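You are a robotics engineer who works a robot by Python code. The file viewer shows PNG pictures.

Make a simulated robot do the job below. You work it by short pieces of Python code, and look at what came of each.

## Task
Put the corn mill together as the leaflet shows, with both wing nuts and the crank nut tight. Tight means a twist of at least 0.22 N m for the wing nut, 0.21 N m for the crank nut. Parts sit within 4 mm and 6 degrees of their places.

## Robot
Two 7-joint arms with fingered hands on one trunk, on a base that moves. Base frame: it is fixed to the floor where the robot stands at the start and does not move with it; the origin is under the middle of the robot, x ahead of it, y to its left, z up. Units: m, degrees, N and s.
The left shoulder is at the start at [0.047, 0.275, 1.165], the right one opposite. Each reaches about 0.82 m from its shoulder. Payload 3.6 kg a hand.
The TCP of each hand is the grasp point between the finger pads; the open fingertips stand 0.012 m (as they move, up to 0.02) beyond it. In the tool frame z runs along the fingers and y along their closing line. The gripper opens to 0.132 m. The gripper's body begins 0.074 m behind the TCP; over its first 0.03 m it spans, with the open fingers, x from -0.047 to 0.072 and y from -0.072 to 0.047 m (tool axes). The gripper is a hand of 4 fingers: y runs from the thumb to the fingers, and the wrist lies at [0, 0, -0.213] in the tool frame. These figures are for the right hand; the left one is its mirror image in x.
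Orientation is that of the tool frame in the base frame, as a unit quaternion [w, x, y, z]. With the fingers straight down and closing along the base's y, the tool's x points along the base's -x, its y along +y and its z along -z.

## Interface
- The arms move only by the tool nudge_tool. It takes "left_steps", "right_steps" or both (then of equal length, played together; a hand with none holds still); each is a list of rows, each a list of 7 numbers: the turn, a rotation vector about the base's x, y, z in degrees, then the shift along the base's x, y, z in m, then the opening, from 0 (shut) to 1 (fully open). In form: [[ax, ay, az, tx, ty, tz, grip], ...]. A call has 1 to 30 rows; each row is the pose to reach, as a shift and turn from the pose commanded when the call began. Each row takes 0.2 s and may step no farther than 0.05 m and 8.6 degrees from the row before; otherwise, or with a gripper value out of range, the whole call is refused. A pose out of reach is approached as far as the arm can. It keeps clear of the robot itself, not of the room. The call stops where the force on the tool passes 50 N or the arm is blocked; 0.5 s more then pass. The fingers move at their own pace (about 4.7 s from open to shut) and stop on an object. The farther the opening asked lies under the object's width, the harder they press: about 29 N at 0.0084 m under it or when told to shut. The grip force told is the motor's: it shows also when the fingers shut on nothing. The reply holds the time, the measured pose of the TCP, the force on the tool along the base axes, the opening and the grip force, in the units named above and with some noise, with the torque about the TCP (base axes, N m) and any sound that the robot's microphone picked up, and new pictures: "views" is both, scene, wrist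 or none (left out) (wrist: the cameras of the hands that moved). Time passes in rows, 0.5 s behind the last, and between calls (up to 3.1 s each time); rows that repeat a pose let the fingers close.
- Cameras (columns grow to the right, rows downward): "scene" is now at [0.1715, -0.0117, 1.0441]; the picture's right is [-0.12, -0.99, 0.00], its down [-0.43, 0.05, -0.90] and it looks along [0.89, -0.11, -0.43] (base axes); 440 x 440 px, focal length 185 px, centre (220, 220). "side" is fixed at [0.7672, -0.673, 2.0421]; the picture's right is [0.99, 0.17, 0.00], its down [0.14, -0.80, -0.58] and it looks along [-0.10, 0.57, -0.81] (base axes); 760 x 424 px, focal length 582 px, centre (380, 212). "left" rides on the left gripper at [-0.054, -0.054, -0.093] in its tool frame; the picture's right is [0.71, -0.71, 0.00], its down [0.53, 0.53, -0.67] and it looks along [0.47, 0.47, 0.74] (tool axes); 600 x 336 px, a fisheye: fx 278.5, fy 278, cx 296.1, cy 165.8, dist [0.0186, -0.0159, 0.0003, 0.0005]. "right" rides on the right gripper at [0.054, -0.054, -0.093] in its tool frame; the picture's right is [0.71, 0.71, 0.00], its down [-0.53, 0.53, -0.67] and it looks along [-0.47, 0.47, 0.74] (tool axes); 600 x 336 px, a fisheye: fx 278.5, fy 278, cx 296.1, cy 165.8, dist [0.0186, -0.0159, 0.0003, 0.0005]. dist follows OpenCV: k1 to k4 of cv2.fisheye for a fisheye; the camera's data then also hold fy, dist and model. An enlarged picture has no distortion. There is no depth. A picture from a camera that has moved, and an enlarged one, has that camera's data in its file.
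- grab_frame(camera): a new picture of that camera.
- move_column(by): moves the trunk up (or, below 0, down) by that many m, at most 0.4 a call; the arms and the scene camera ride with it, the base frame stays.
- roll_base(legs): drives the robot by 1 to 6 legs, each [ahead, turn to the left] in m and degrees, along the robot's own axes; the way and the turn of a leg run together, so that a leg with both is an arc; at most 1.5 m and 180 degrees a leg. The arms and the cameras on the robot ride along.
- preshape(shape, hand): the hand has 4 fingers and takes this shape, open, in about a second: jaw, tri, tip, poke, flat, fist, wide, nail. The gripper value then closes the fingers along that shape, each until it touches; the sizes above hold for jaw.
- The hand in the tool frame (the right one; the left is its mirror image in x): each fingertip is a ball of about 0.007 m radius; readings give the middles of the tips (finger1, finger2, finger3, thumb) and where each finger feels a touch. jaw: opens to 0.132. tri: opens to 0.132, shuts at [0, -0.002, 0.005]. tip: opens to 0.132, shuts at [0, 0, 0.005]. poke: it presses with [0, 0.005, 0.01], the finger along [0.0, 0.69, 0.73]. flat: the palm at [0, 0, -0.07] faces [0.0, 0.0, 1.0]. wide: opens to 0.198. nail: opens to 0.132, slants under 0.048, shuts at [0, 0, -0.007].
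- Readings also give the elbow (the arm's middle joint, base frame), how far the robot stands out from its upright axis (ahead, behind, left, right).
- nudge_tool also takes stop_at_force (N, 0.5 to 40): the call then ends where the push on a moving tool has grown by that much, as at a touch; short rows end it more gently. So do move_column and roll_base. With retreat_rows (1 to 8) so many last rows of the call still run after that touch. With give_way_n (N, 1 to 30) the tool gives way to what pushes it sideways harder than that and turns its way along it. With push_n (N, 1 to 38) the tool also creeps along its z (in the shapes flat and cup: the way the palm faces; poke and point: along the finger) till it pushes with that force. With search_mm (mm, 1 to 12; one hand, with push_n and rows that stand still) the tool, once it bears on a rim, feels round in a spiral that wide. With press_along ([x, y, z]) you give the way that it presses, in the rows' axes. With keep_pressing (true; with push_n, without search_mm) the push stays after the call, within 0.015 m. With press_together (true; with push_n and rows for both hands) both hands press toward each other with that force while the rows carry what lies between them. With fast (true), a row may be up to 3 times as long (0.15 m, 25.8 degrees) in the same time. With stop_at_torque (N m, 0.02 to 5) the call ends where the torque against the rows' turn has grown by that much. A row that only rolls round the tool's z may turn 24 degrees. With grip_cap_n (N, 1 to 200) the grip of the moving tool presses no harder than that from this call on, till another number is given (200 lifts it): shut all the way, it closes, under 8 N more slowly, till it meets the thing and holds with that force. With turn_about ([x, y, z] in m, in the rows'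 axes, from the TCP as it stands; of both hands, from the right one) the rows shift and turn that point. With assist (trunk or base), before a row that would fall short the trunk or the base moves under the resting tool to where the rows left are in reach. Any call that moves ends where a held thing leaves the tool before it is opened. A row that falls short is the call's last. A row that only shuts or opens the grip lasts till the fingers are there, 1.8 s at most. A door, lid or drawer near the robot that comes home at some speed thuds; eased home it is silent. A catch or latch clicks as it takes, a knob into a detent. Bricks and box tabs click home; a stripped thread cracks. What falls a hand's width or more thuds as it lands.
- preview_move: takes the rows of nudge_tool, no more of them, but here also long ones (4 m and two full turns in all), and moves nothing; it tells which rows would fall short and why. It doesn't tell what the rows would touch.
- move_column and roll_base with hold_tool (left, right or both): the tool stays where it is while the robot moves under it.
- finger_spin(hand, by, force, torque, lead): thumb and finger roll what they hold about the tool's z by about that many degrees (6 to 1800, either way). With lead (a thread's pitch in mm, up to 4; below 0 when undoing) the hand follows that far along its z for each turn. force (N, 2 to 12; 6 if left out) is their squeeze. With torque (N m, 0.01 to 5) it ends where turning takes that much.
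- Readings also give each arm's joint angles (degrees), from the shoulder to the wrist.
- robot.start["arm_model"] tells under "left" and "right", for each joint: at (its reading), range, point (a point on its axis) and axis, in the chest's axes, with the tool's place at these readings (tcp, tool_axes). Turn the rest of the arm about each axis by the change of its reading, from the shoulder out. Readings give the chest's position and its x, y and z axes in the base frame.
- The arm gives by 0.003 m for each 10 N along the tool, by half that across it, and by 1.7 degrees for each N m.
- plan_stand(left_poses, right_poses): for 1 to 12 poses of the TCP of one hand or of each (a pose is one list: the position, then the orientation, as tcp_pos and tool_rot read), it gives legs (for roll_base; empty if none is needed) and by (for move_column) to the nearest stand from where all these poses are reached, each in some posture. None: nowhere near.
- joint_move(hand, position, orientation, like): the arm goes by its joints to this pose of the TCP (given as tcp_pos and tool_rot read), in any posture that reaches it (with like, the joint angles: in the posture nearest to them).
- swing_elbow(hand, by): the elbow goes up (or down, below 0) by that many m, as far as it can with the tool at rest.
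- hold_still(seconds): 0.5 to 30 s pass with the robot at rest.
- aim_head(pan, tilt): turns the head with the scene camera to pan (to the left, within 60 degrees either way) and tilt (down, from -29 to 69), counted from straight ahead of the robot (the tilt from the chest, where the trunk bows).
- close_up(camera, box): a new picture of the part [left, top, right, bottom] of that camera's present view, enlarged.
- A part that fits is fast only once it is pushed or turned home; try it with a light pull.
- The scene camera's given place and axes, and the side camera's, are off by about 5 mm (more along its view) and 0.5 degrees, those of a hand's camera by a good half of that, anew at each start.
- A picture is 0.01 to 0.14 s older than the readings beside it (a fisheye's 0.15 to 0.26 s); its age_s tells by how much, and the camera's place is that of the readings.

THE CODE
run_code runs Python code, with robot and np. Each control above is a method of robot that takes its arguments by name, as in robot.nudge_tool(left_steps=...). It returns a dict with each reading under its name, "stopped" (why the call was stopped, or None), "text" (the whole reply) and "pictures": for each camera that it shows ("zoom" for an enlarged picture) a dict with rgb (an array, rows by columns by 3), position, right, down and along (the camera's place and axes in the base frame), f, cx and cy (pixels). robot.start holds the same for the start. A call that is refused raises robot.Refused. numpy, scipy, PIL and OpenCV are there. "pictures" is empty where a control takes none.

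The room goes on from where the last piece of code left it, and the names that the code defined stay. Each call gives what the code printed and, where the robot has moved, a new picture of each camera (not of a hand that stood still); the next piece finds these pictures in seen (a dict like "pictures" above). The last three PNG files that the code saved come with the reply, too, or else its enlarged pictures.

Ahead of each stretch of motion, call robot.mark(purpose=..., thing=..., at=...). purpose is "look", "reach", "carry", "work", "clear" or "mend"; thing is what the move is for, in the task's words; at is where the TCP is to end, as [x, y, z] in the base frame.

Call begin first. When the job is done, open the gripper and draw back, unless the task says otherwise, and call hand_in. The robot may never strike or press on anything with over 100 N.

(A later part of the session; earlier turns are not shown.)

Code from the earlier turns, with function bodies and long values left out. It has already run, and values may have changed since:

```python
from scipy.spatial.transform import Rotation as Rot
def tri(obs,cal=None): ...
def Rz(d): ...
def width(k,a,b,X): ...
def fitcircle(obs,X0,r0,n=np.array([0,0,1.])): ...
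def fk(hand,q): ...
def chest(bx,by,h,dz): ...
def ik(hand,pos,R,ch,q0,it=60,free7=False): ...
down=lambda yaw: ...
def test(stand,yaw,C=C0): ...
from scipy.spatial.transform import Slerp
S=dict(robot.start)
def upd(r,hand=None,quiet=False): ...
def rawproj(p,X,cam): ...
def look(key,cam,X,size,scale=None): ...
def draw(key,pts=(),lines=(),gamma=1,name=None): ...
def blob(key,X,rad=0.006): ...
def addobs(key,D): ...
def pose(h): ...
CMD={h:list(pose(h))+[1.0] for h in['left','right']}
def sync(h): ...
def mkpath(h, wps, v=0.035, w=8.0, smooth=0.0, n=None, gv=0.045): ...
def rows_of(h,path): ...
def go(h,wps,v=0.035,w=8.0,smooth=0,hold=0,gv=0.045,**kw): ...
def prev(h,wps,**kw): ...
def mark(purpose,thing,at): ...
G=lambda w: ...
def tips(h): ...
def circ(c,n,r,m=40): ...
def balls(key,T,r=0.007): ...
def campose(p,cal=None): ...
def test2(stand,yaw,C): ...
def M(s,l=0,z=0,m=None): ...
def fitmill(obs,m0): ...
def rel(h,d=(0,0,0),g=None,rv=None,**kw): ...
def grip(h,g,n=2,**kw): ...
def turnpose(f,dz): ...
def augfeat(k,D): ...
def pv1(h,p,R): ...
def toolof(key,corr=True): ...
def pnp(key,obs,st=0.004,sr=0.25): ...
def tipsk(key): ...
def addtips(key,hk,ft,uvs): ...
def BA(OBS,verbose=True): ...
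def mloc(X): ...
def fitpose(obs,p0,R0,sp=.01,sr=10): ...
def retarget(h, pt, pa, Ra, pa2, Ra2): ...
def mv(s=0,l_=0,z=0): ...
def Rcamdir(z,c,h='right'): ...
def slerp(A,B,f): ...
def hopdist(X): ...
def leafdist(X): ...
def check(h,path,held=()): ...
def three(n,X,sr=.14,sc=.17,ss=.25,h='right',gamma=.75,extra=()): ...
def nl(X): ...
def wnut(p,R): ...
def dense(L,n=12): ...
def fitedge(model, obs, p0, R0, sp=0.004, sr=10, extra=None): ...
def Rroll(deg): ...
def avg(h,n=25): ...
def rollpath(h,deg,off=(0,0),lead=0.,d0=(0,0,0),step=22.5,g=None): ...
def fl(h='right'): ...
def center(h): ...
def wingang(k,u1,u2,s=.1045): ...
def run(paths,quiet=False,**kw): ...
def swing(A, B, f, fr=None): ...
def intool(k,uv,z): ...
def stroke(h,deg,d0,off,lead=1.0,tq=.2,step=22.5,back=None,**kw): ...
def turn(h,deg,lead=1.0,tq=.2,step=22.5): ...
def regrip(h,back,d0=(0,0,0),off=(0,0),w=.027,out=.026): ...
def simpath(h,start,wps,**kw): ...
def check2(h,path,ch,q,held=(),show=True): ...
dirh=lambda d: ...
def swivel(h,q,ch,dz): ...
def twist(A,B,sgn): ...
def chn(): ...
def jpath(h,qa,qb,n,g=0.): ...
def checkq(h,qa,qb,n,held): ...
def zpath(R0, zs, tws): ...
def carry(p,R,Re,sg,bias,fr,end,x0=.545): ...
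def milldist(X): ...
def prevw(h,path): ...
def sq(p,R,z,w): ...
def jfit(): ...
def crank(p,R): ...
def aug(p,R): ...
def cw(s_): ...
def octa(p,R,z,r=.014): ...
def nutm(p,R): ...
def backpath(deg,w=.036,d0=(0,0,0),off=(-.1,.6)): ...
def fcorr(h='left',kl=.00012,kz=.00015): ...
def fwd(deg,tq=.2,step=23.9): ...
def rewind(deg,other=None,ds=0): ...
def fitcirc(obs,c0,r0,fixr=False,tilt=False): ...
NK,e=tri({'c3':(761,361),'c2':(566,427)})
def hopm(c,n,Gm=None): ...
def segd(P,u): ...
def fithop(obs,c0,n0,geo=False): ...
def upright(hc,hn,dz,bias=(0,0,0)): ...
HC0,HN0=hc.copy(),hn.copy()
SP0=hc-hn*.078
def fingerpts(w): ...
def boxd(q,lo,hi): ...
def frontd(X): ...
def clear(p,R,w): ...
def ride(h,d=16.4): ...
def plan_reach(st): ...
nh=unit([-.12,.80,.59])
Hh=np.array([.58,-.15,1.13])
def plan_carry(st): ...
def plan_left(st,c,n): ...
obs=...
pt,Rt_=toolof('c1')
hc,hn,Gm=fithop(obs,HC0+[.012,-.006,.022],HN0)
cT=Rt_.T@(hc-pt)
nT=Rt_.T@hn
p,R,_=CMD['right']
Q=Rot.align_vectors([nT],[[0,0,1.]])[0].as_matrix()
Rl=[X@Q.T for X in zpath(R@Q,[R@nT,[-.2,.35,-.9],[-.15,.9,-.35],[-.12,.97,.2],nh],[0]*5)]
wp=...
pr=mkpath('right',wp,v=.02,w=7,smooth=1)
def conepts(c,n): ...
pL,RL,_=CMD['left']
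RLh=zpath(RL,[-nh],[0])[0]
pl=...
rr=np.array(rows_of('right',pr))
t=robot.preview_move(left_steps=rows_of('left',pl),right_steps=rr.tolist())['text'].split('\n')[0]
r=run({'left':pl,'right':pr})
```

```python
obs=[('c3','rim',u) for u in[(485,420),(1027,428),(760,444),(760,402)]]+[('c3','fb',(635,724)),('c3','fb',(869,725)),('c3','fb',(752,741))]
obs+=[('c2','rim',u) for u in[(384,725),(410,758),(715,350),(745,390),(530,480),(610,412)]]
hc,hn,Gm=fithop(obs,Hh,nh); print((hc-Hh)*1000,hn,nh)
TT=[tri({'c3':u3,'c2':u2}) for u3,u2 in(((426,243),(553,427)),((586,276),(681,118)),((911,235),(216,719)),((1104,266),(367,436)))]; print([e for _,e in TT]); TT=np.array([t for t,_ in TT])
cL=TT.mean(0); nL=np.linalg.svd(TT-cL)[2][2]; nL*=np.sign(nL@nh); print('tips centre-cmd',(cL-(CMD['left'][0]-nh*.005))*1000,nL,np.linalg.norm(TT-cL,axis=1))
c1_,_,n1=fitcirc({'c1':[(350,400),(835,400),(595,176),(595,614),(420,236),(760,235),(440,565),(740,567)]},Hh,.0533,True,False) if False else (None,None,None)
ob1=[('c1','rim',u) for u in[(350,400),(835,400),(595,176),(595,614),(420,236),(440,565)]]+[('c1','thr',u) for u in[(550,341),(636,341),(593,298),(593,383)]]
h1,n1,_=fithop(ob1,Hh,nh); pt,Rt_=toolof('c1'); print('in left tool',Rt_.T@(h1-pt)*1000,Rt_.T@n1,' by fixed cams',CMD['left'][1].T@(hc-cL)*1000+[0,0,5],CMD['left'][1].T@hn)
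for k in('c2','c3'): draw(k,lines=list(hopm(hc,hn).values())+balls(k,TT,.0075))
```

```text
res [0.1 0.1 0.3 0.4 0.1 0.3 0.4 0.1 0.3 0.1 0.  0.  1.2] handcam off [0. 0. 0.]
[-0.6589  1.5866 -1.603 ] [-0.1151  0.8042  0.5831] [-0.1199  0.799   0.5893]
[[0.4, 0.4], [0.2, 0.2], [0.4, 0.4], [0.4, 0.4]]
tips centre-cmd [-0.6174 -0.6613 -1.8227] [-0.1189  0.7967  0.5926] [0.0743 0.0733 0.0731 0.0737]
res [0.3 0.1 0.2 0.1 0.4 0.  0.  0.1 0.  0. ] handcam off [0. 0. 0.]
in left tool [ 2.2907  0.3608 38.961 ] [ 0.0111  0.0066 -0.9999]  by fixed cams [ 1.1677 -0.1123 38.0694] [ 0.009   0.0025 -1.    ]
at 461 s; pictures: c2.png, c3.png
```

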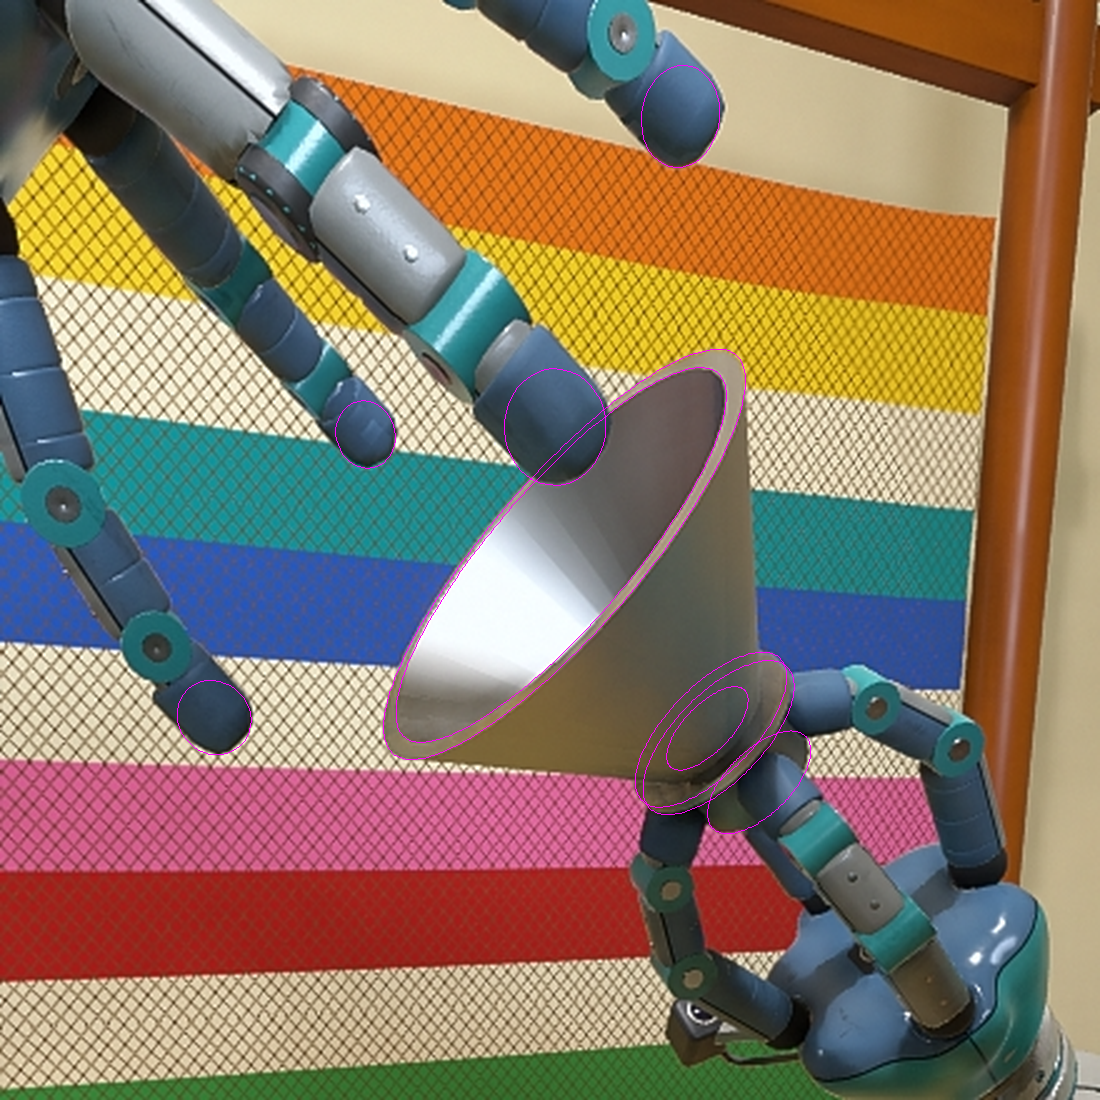

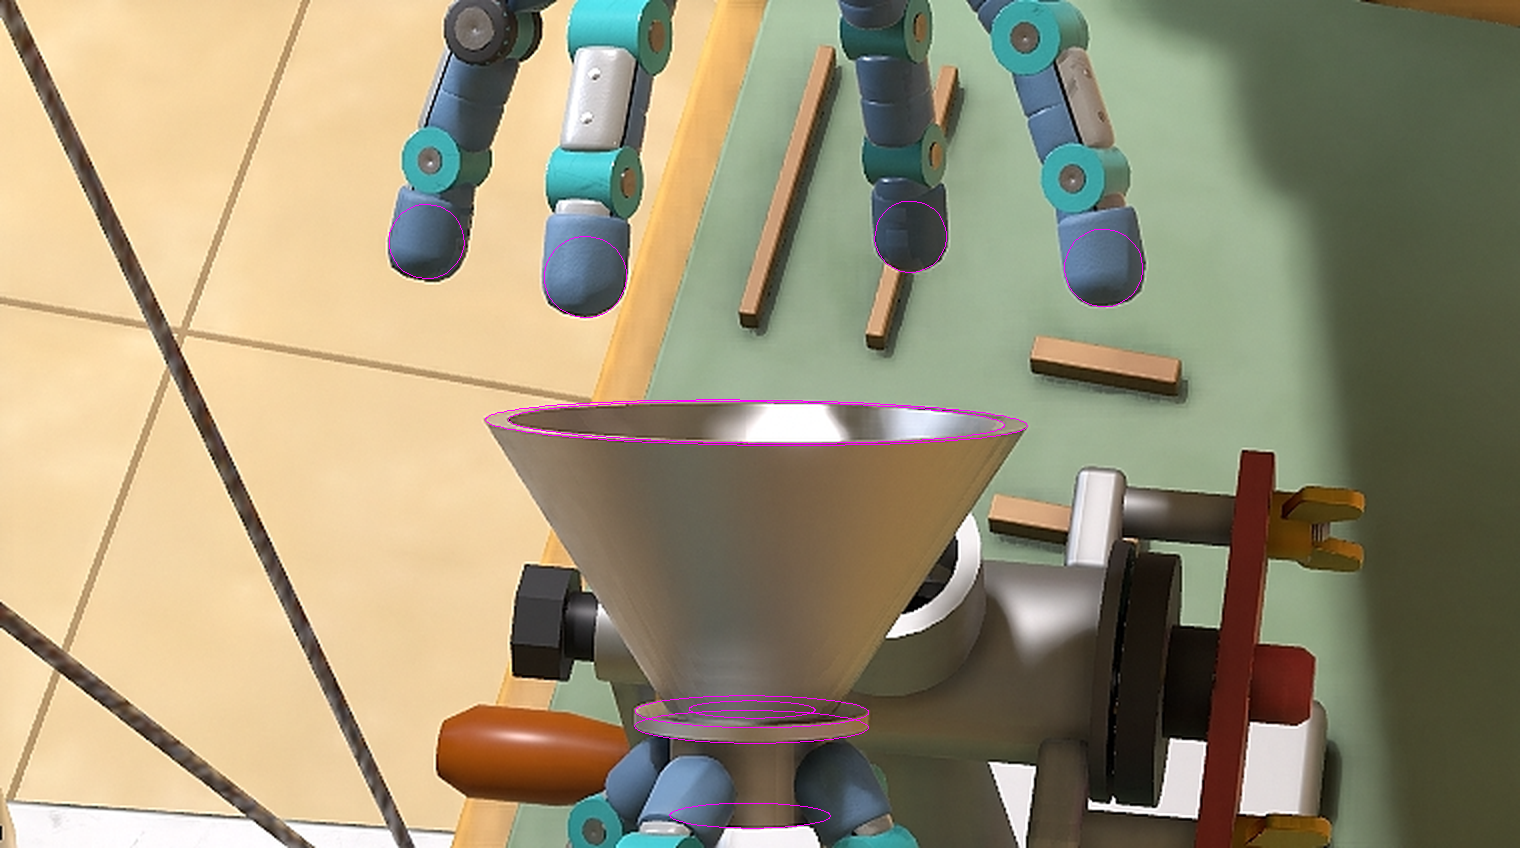

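```python
p,R,g=CMD['left']; tgt=p+R@[.0015,0,.0514]
mark('mend','hopper',tgt)
path=mkpath('left',[(tgt,R,1.0)],v=.011)
if prevw('left',path):
    r=run({'left':path},quiet=True)
    if not r['stopped']: r=grip('left',0,2,grip_cap_n=20); print('right F',S['right_ft_force'],S['right_gripper_force'])
k=look('c3','side',Hh,.3)
k=look('c2','scene',Hh,.24)
```

```text
every row is in reach
left joints allow a turn about the tool's z of: [60.0, -230.0]
left pos [0.5808, -0.1601, 1.1216] rot [0.389, 0.689, 0.566, -0.23] F [0.6, -0.8, -0.2] T [0.0, -0.07, 0.05] w 0.084 gf 19.9 q [83.1, 13.5, -45.7, 93.1, -102.6, 64.0, -106.2] elbow [0.5046, 0.265, 1.1196] {'left_mean force': [0.15, -0.28, -0.05], 'left_touch': [[-0.0522, 0.001, -0.0148], [0.0004, 0.0542, -0.0124], [0.0511, -0.0014, -0.0131], [0.0003, -0.0507, -0.0148]], "left joints allow a turn about the tool's z of": [60.0, -230.0]}
tips [[-0.0455, 0.0001, 0.0045], [-0.0009, 0.0469, 0.0039], [0.0454, -0.0004, 0.0042], [0.0003, -0.0509, 0.0044]]
right F [-1.2, 2.0, -0.7] 29.0
at 465 s; pictures: scene, left, side, c3.png, c2.png
```

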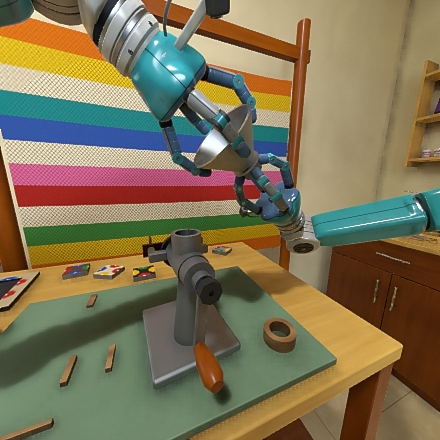

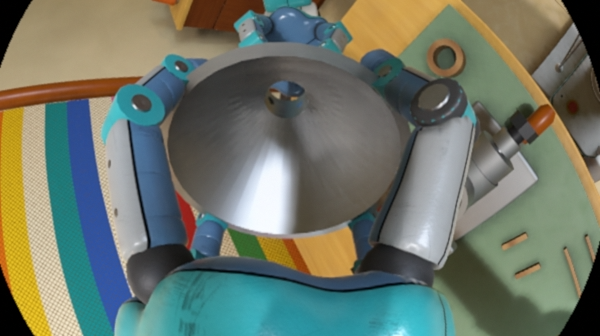

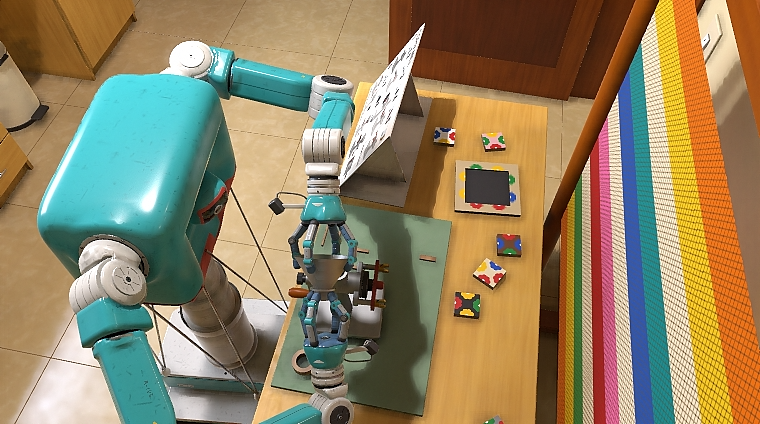

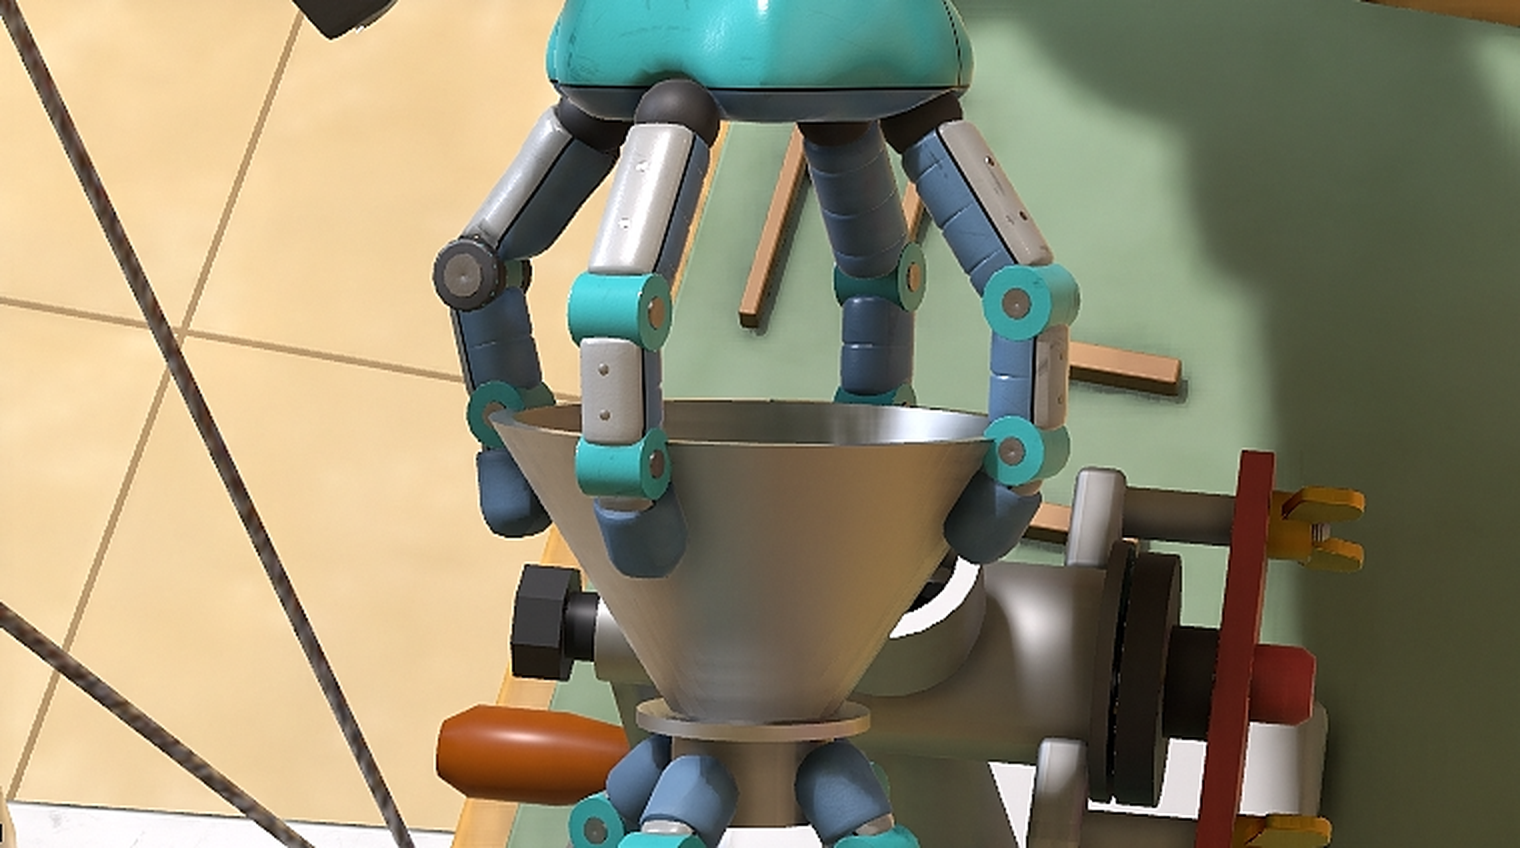

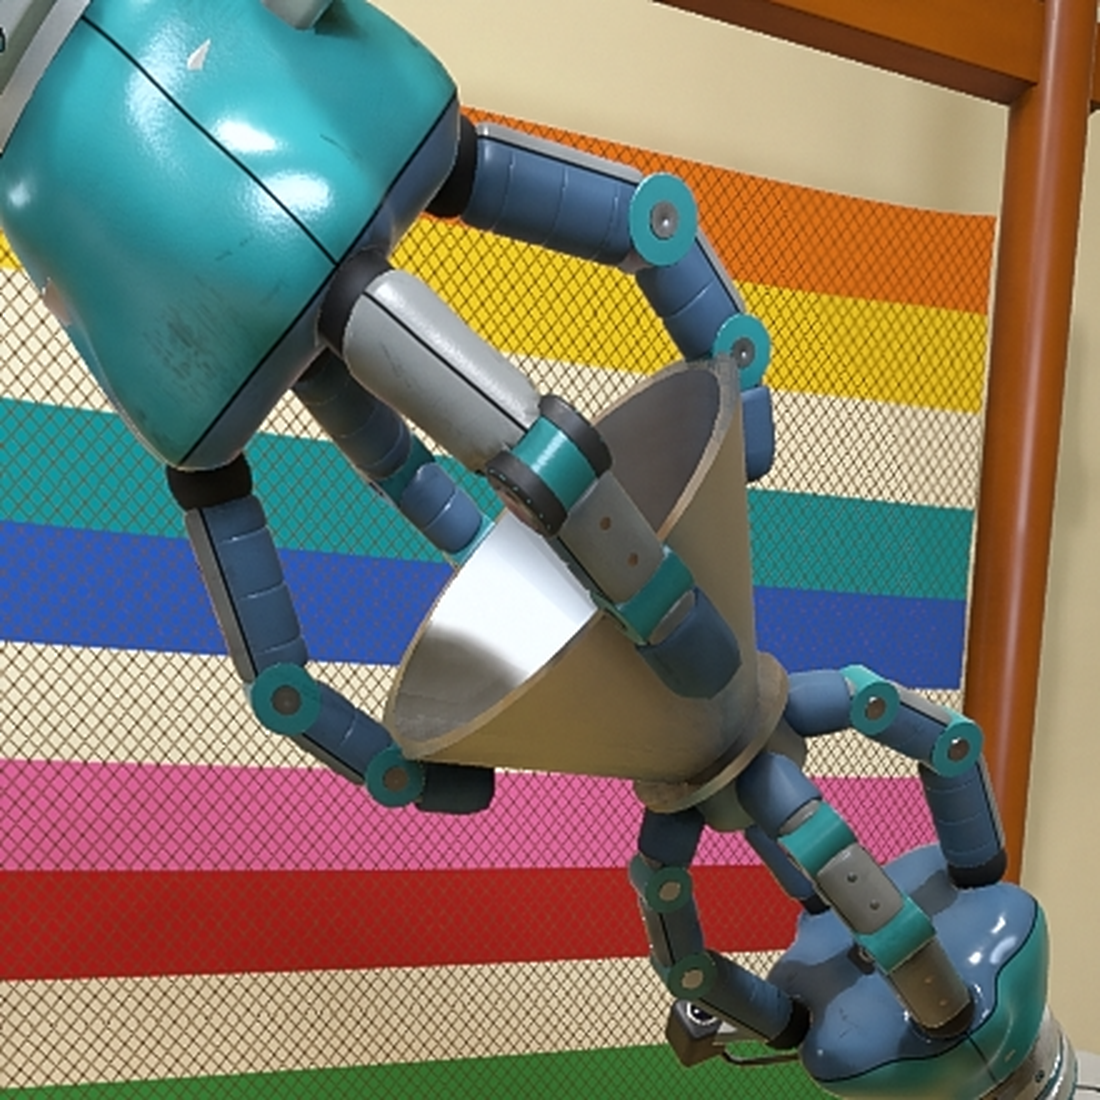

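```python
r=grip('right',G(.052),1); print('left',S['left_width'],S['left_gripper_force'],S['left_ft_force'],r.get('left_touch'),r.get('right_touch'))
k=look('c3','side',Hh,.3)
k=look('c2','scene',Hh,.24)
```

```text
right joints allow a turn about the tool's z of: [260.0, -190.0]
right pos [0.5878, -0.2105, 1.087] rot [0.723, -0.396, 0.169, 0.54] F [-0.5, -0.2, -0.1] T [-0.01, 0.06, 0.03] w 0.0532 gf 0.0 q [40.3, 66.8, -58.9, 96.1, 28.1, 81.4, -62.5] elbow [0.4052, -0.5339, 1.0575] {'right_mean force': [-0.03, 0.27, -0.37], "right joints allow a turn about the tool's z of": [260.0, -190.0]}
tips [[0.0325, -0.0001, 0.0054], [0.0001, 0.0329, 0.0049], [-0.0321, -0.0003, 0.0051], [-0.0001, -0.0332, 0.0052]]
left 0.0837 19.9 [0.0, -0.4, -0.3] [[-0.0528, 0.0008, -0.0157], [0.0, 0.0532, -0.013], [0.052, -0.0008, -0.0136], [0.0003, -0.0511, -0.0155]] None
at 467 s; pictures: scene, right, side, c3.png, c2.png
```

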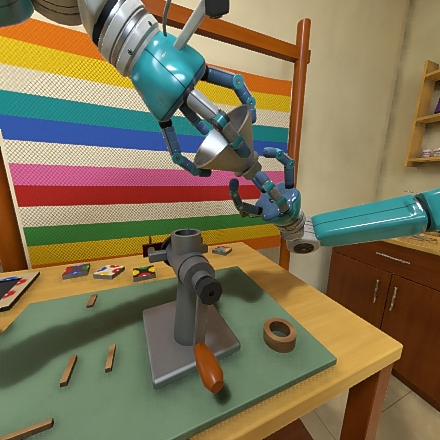

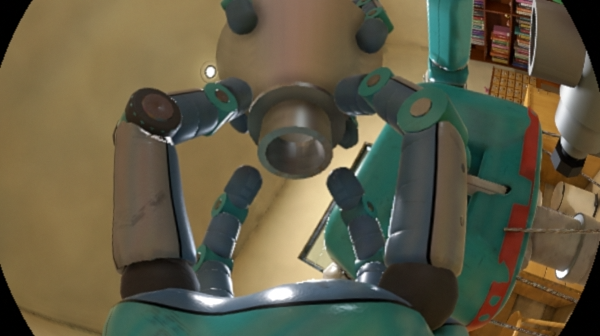

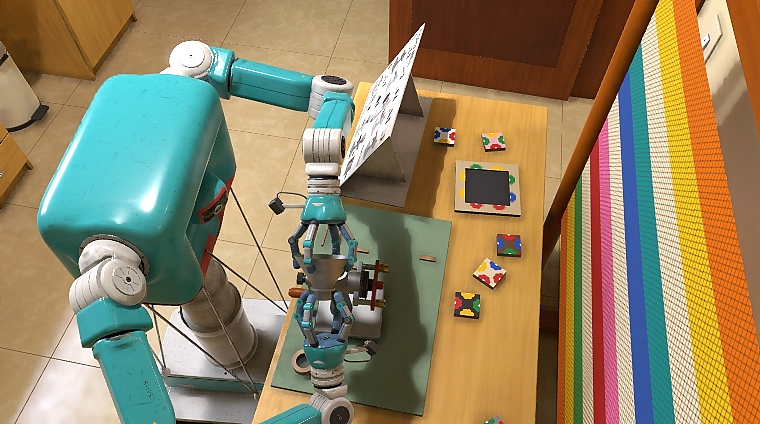

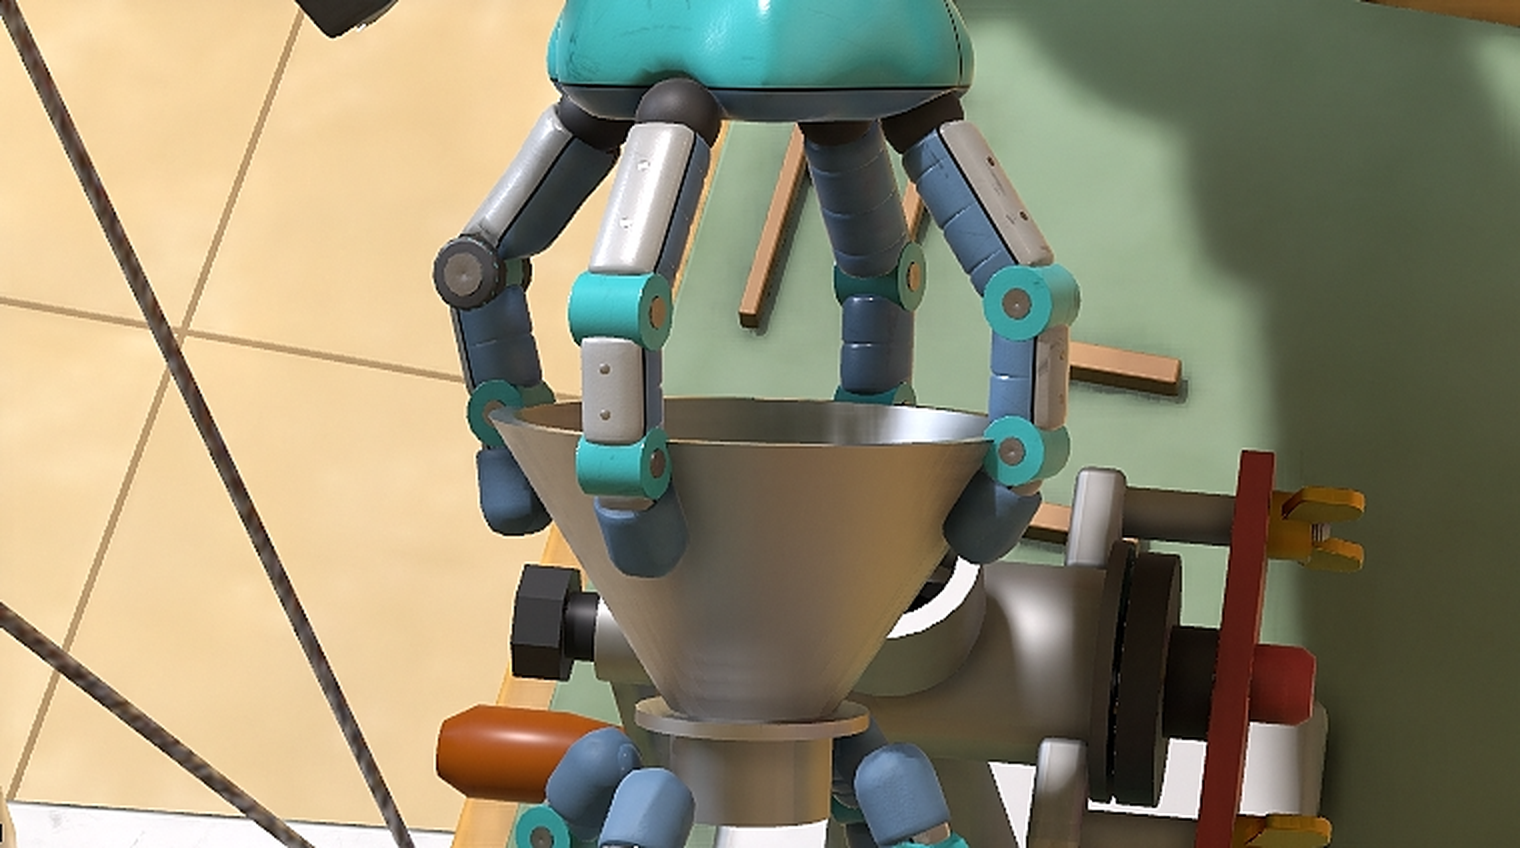

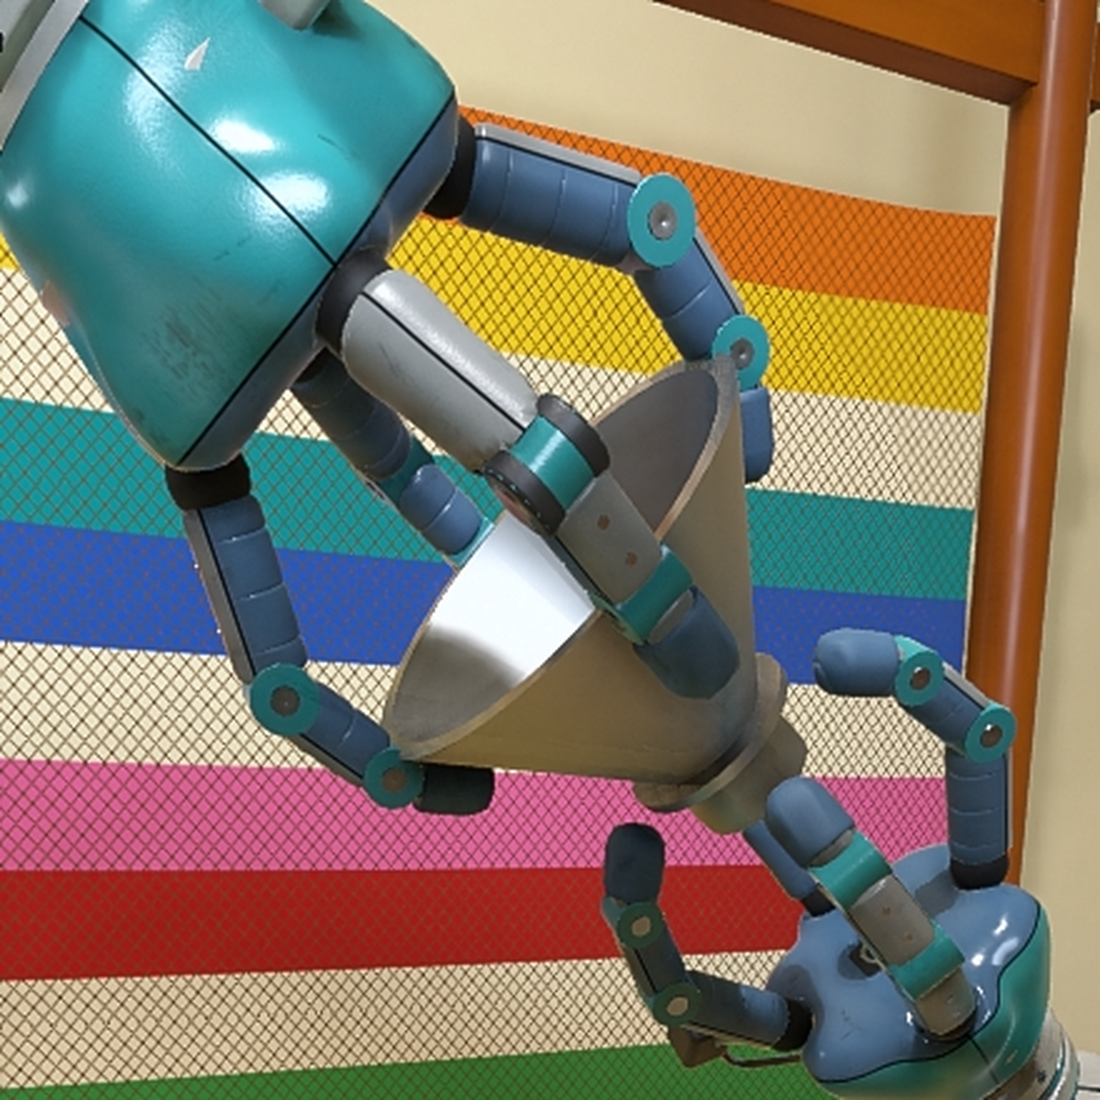

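```python
p,R,g=CMD['right']; R2=zpath(R,[[-.15,.93,.34]],[0])[0]
pr=mkpath('right',[(p-nh*.04,R,g),(np.array([.61,-.31,1.03]),R2,g)],v=.02,smooth=1)
pL,RL,_=CMD['left']; Rv=zpath(RL,[[0,0,-1]],[0])[0]; top=NK+[0,0,.072]
pl=[(pL,RL,0)]+mkpath('left',[(pL+nh*.008,RL,0),(top+[0,0,.012],Rv,0),(top,Rv,0)],v=.012,w=6,smooth=1)
check2('right',pr,chn(),np.array(S['right_joint angles'])); check2('left',pl,chn(),np.array(S['left_joint angles']))
pr=pr+[pr[-1]]*(len(pl)-len(pr))
t=robot.preview_move(left_steps=rows_of('left',pl),right_steps=rows_of('right',pr))['text'].split('\n')[0]; print(t)
if t.startswith('every'):
    mark('mend','hopper',top-[0,0,.026]); r=run({'left':pl,'right':pr})
k=look('c2','scene',NK+[0,0,.03],.15)
k=look('c3','side',NK+[0,0,.035],.22)
k=look('c1','right',NK+[0,0,.02],.12)
```

```text
6 rows err 0.0 {} 
   q end [ 41.  75. -63.  79.  17.  93. -55.] min [ 39.  66. -63.  79.  17.  85. -62.] max [ 41.  75. -59.  92.  27.  93. -55.] elbow [ 0.39 -0.55  1.09]
12 rows err 0.0002 {} 
   q end [ 106.    1.  -60.   58.  -88.  103. -118.] min [  83.    1.  -60.   56. -102.   64. -118.] max [ 108.   14.  -45.   93.  -87.  103. -107.] elbow [0.48 0.16 1.22]
left hand would fall short: row 11, 12 (row 11: the arm would meet the robot's body; short by 0.006 m and 4.0 degrees; the last pose is in reach with the trunk moved by 0.05 m; with assist the robot looks for a place from which the rows are in reach)
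at 467 s; pictures: scene, side, c2.png, c3.png, c1.png
```

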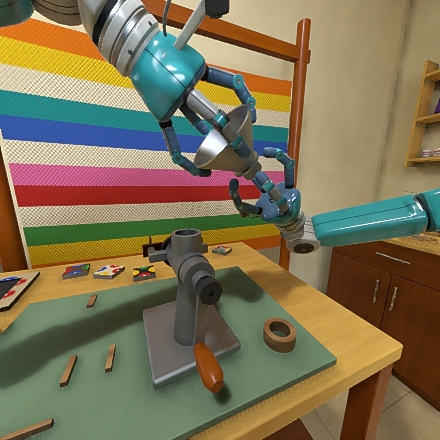

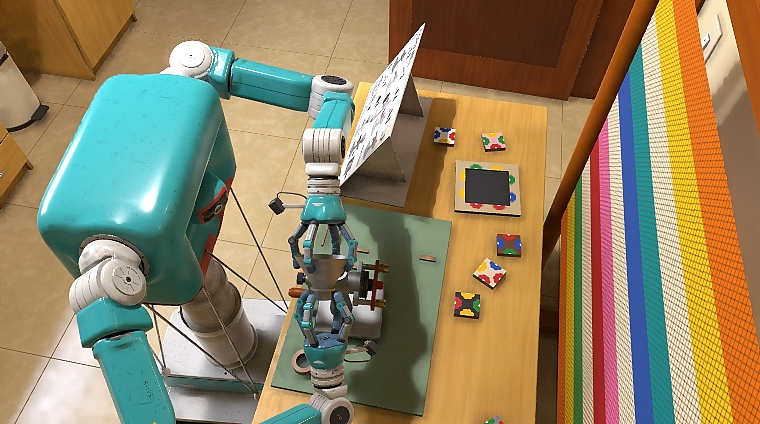

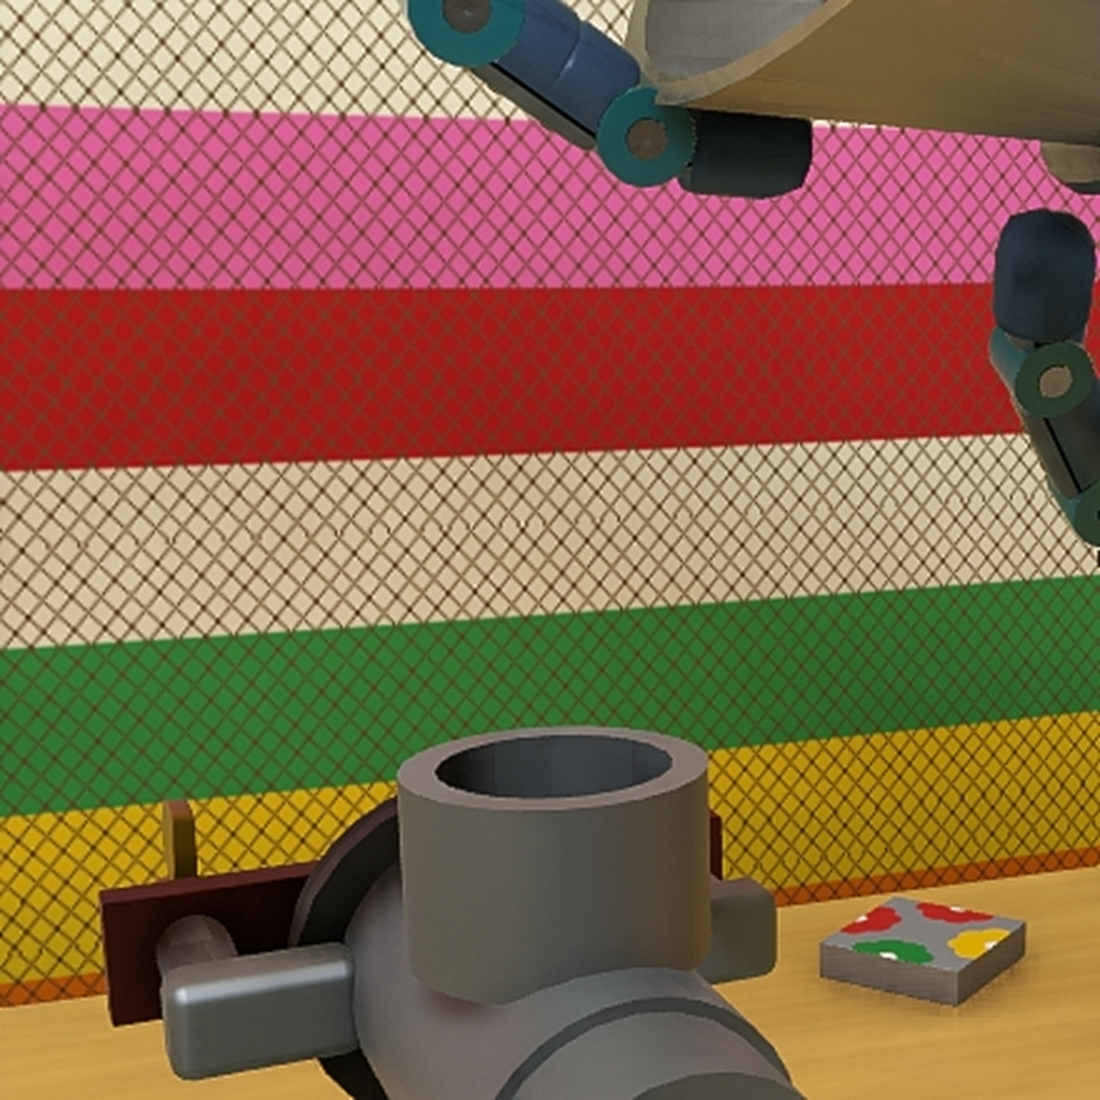

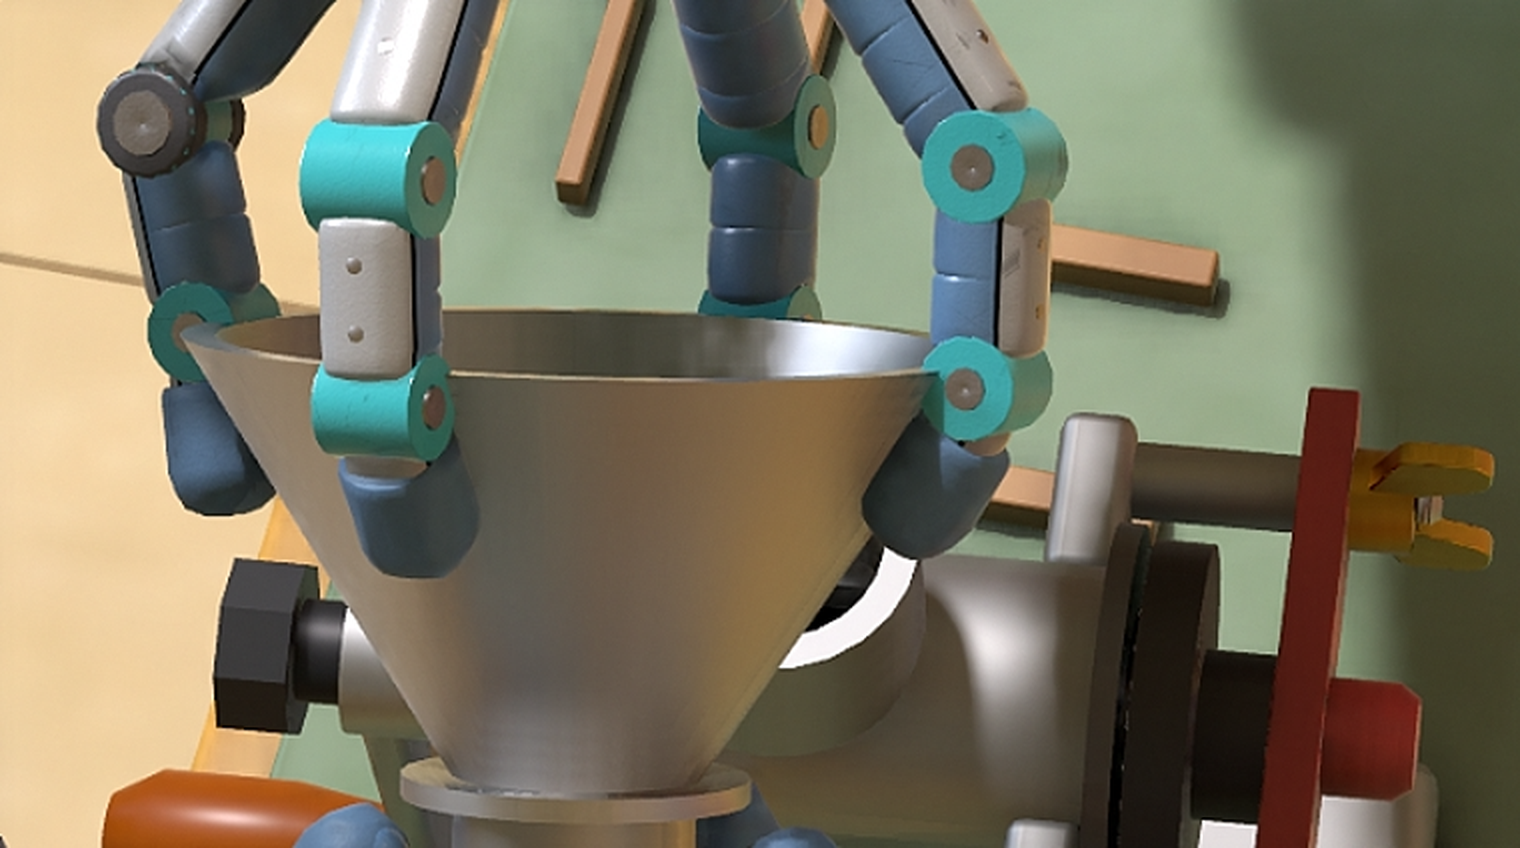

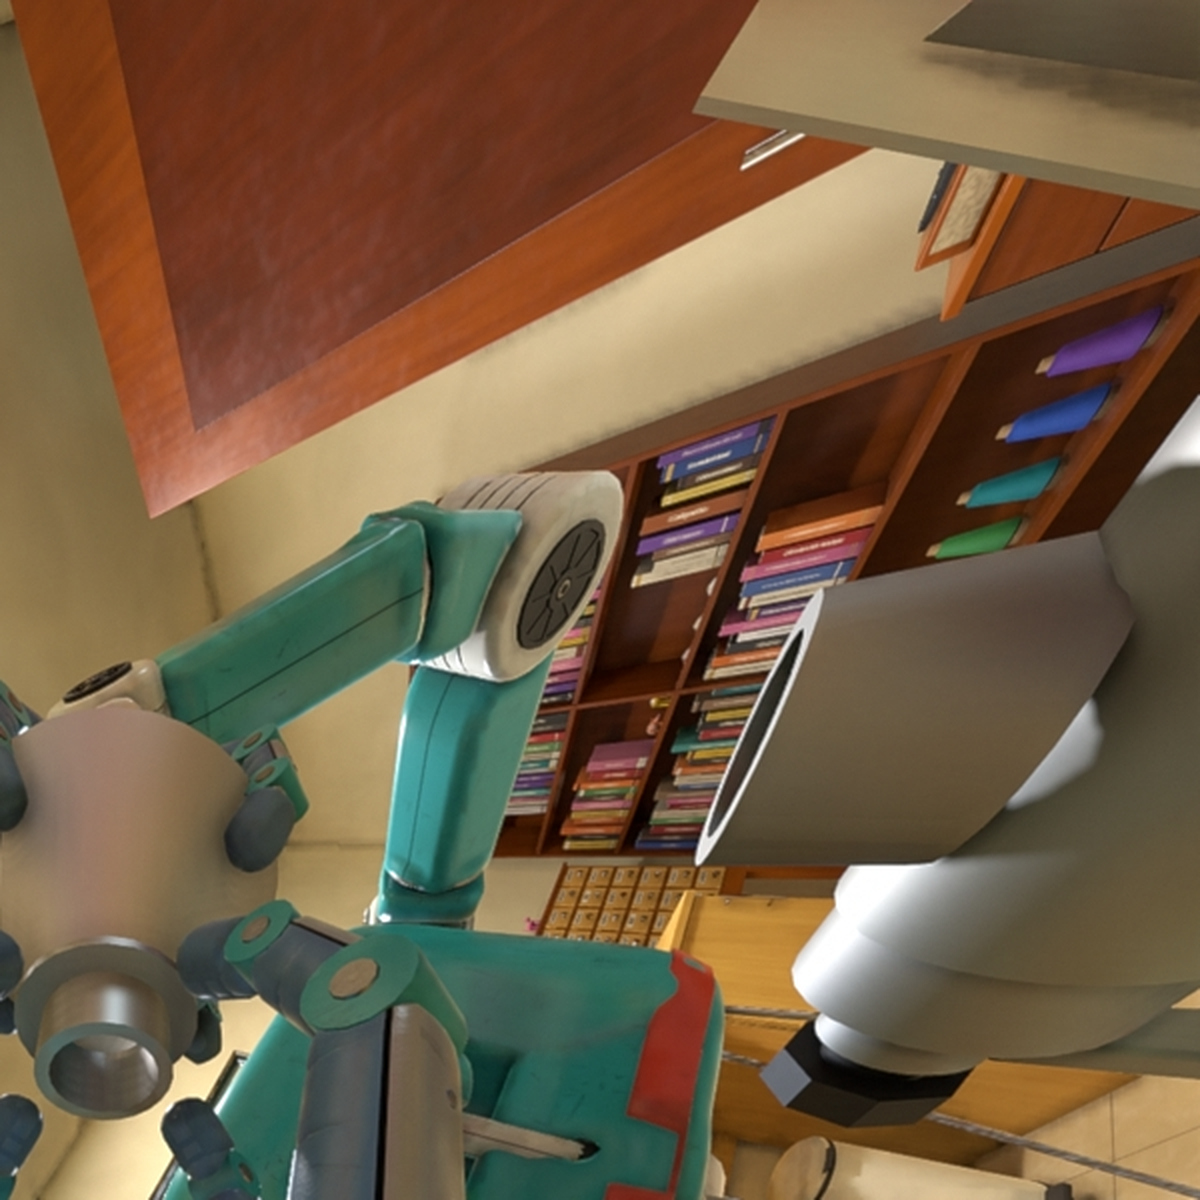

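```python
for tw in(0,-40,-80,-130,30):
    Rv=zpath(RL,[[0,0,-1]],[tw])[0]
    pl=[(pL,RL,0)]+mkpath('left',[(pL+nh*.008,RL,0),(top+[0,0,.012],Rv,0),(top-[0,0,.028],Rv,0),(top+[0,0,.015],Rv,0)],v=.014,w=7,smooth=1)
    print(tw,len(pl)); prevw('left',pl)
```

```text
0 16
    left hand would fall short: row 10, 11, 12, 13, 14, 15, 16 (row 10: the arm would meet the robot's body; short by 0.007 m and 4.0 degrees; the last pose is in reach with the trunk moved by 0.1 m; with assist the robot looks for a place from which the rows are in reach)
-40 17
    left hand would fall short: row 11, 12, 13, 14, 15, 16, 17 (row 11: the arm would meet the robot's body; short by 0.005 m and 4.0 degrees; the last pose is in reach with the trunk moved by 0.1 m; with assist the robot looks for a place from which the rows are in reach)
-80 21
    left hand would fall short: row 15, 16, 17, 18, 19, 20, 21 (row 15: the arm would meet the robot's body; short by 0.006 m and 7.0 degrees; the last pose is in reach with the trunk moved by 0.1 m; with assist the robot looks for a place from which the rows are in reach)
-130 27
    left hand would fall short: row 20, 21, 22, 23, 24, 25, 26, 27 (row 20: the arm would meet the robot's body; short by 0.002 m and 3.0 degrees; the last pose is in reach with the trunk moved by 0.1 m; with assist the robot looks for a place from which the rows are in reach)
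30 17
    left hand would fall short: row 11, 12, 13, 14, 15, 16, 17 (row 11: the arm would meet the robot's body; short by 0.008 m and 5.0 degrees; the last pose is in reach with the trunk moved by 0.1 m; with assist the robot looks for a place from which the rows are in reach)
at 467 s; pictures: scene, side
```

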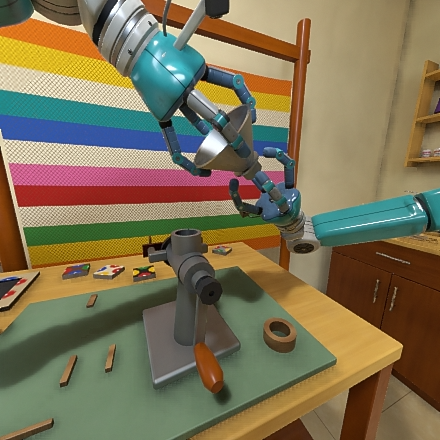

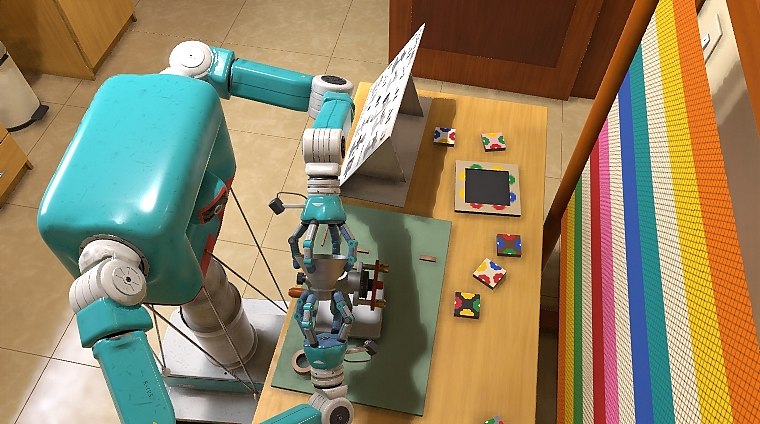

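```python
import inspect
pL,RL,_=CMD['left']; p,R,g=CMD['right']
a=look('h_sc','scene',pL-nh*0.03+np.array([0,0,-.04]),0.40)
b=look('h_sd','side',pL-nh*0.03+np.array([0,0,-.04]),0.45)
print(type(a))
```

```text
<class 'dict'>
at 467 s; pictures: h_sc.png, h_sd.png
```

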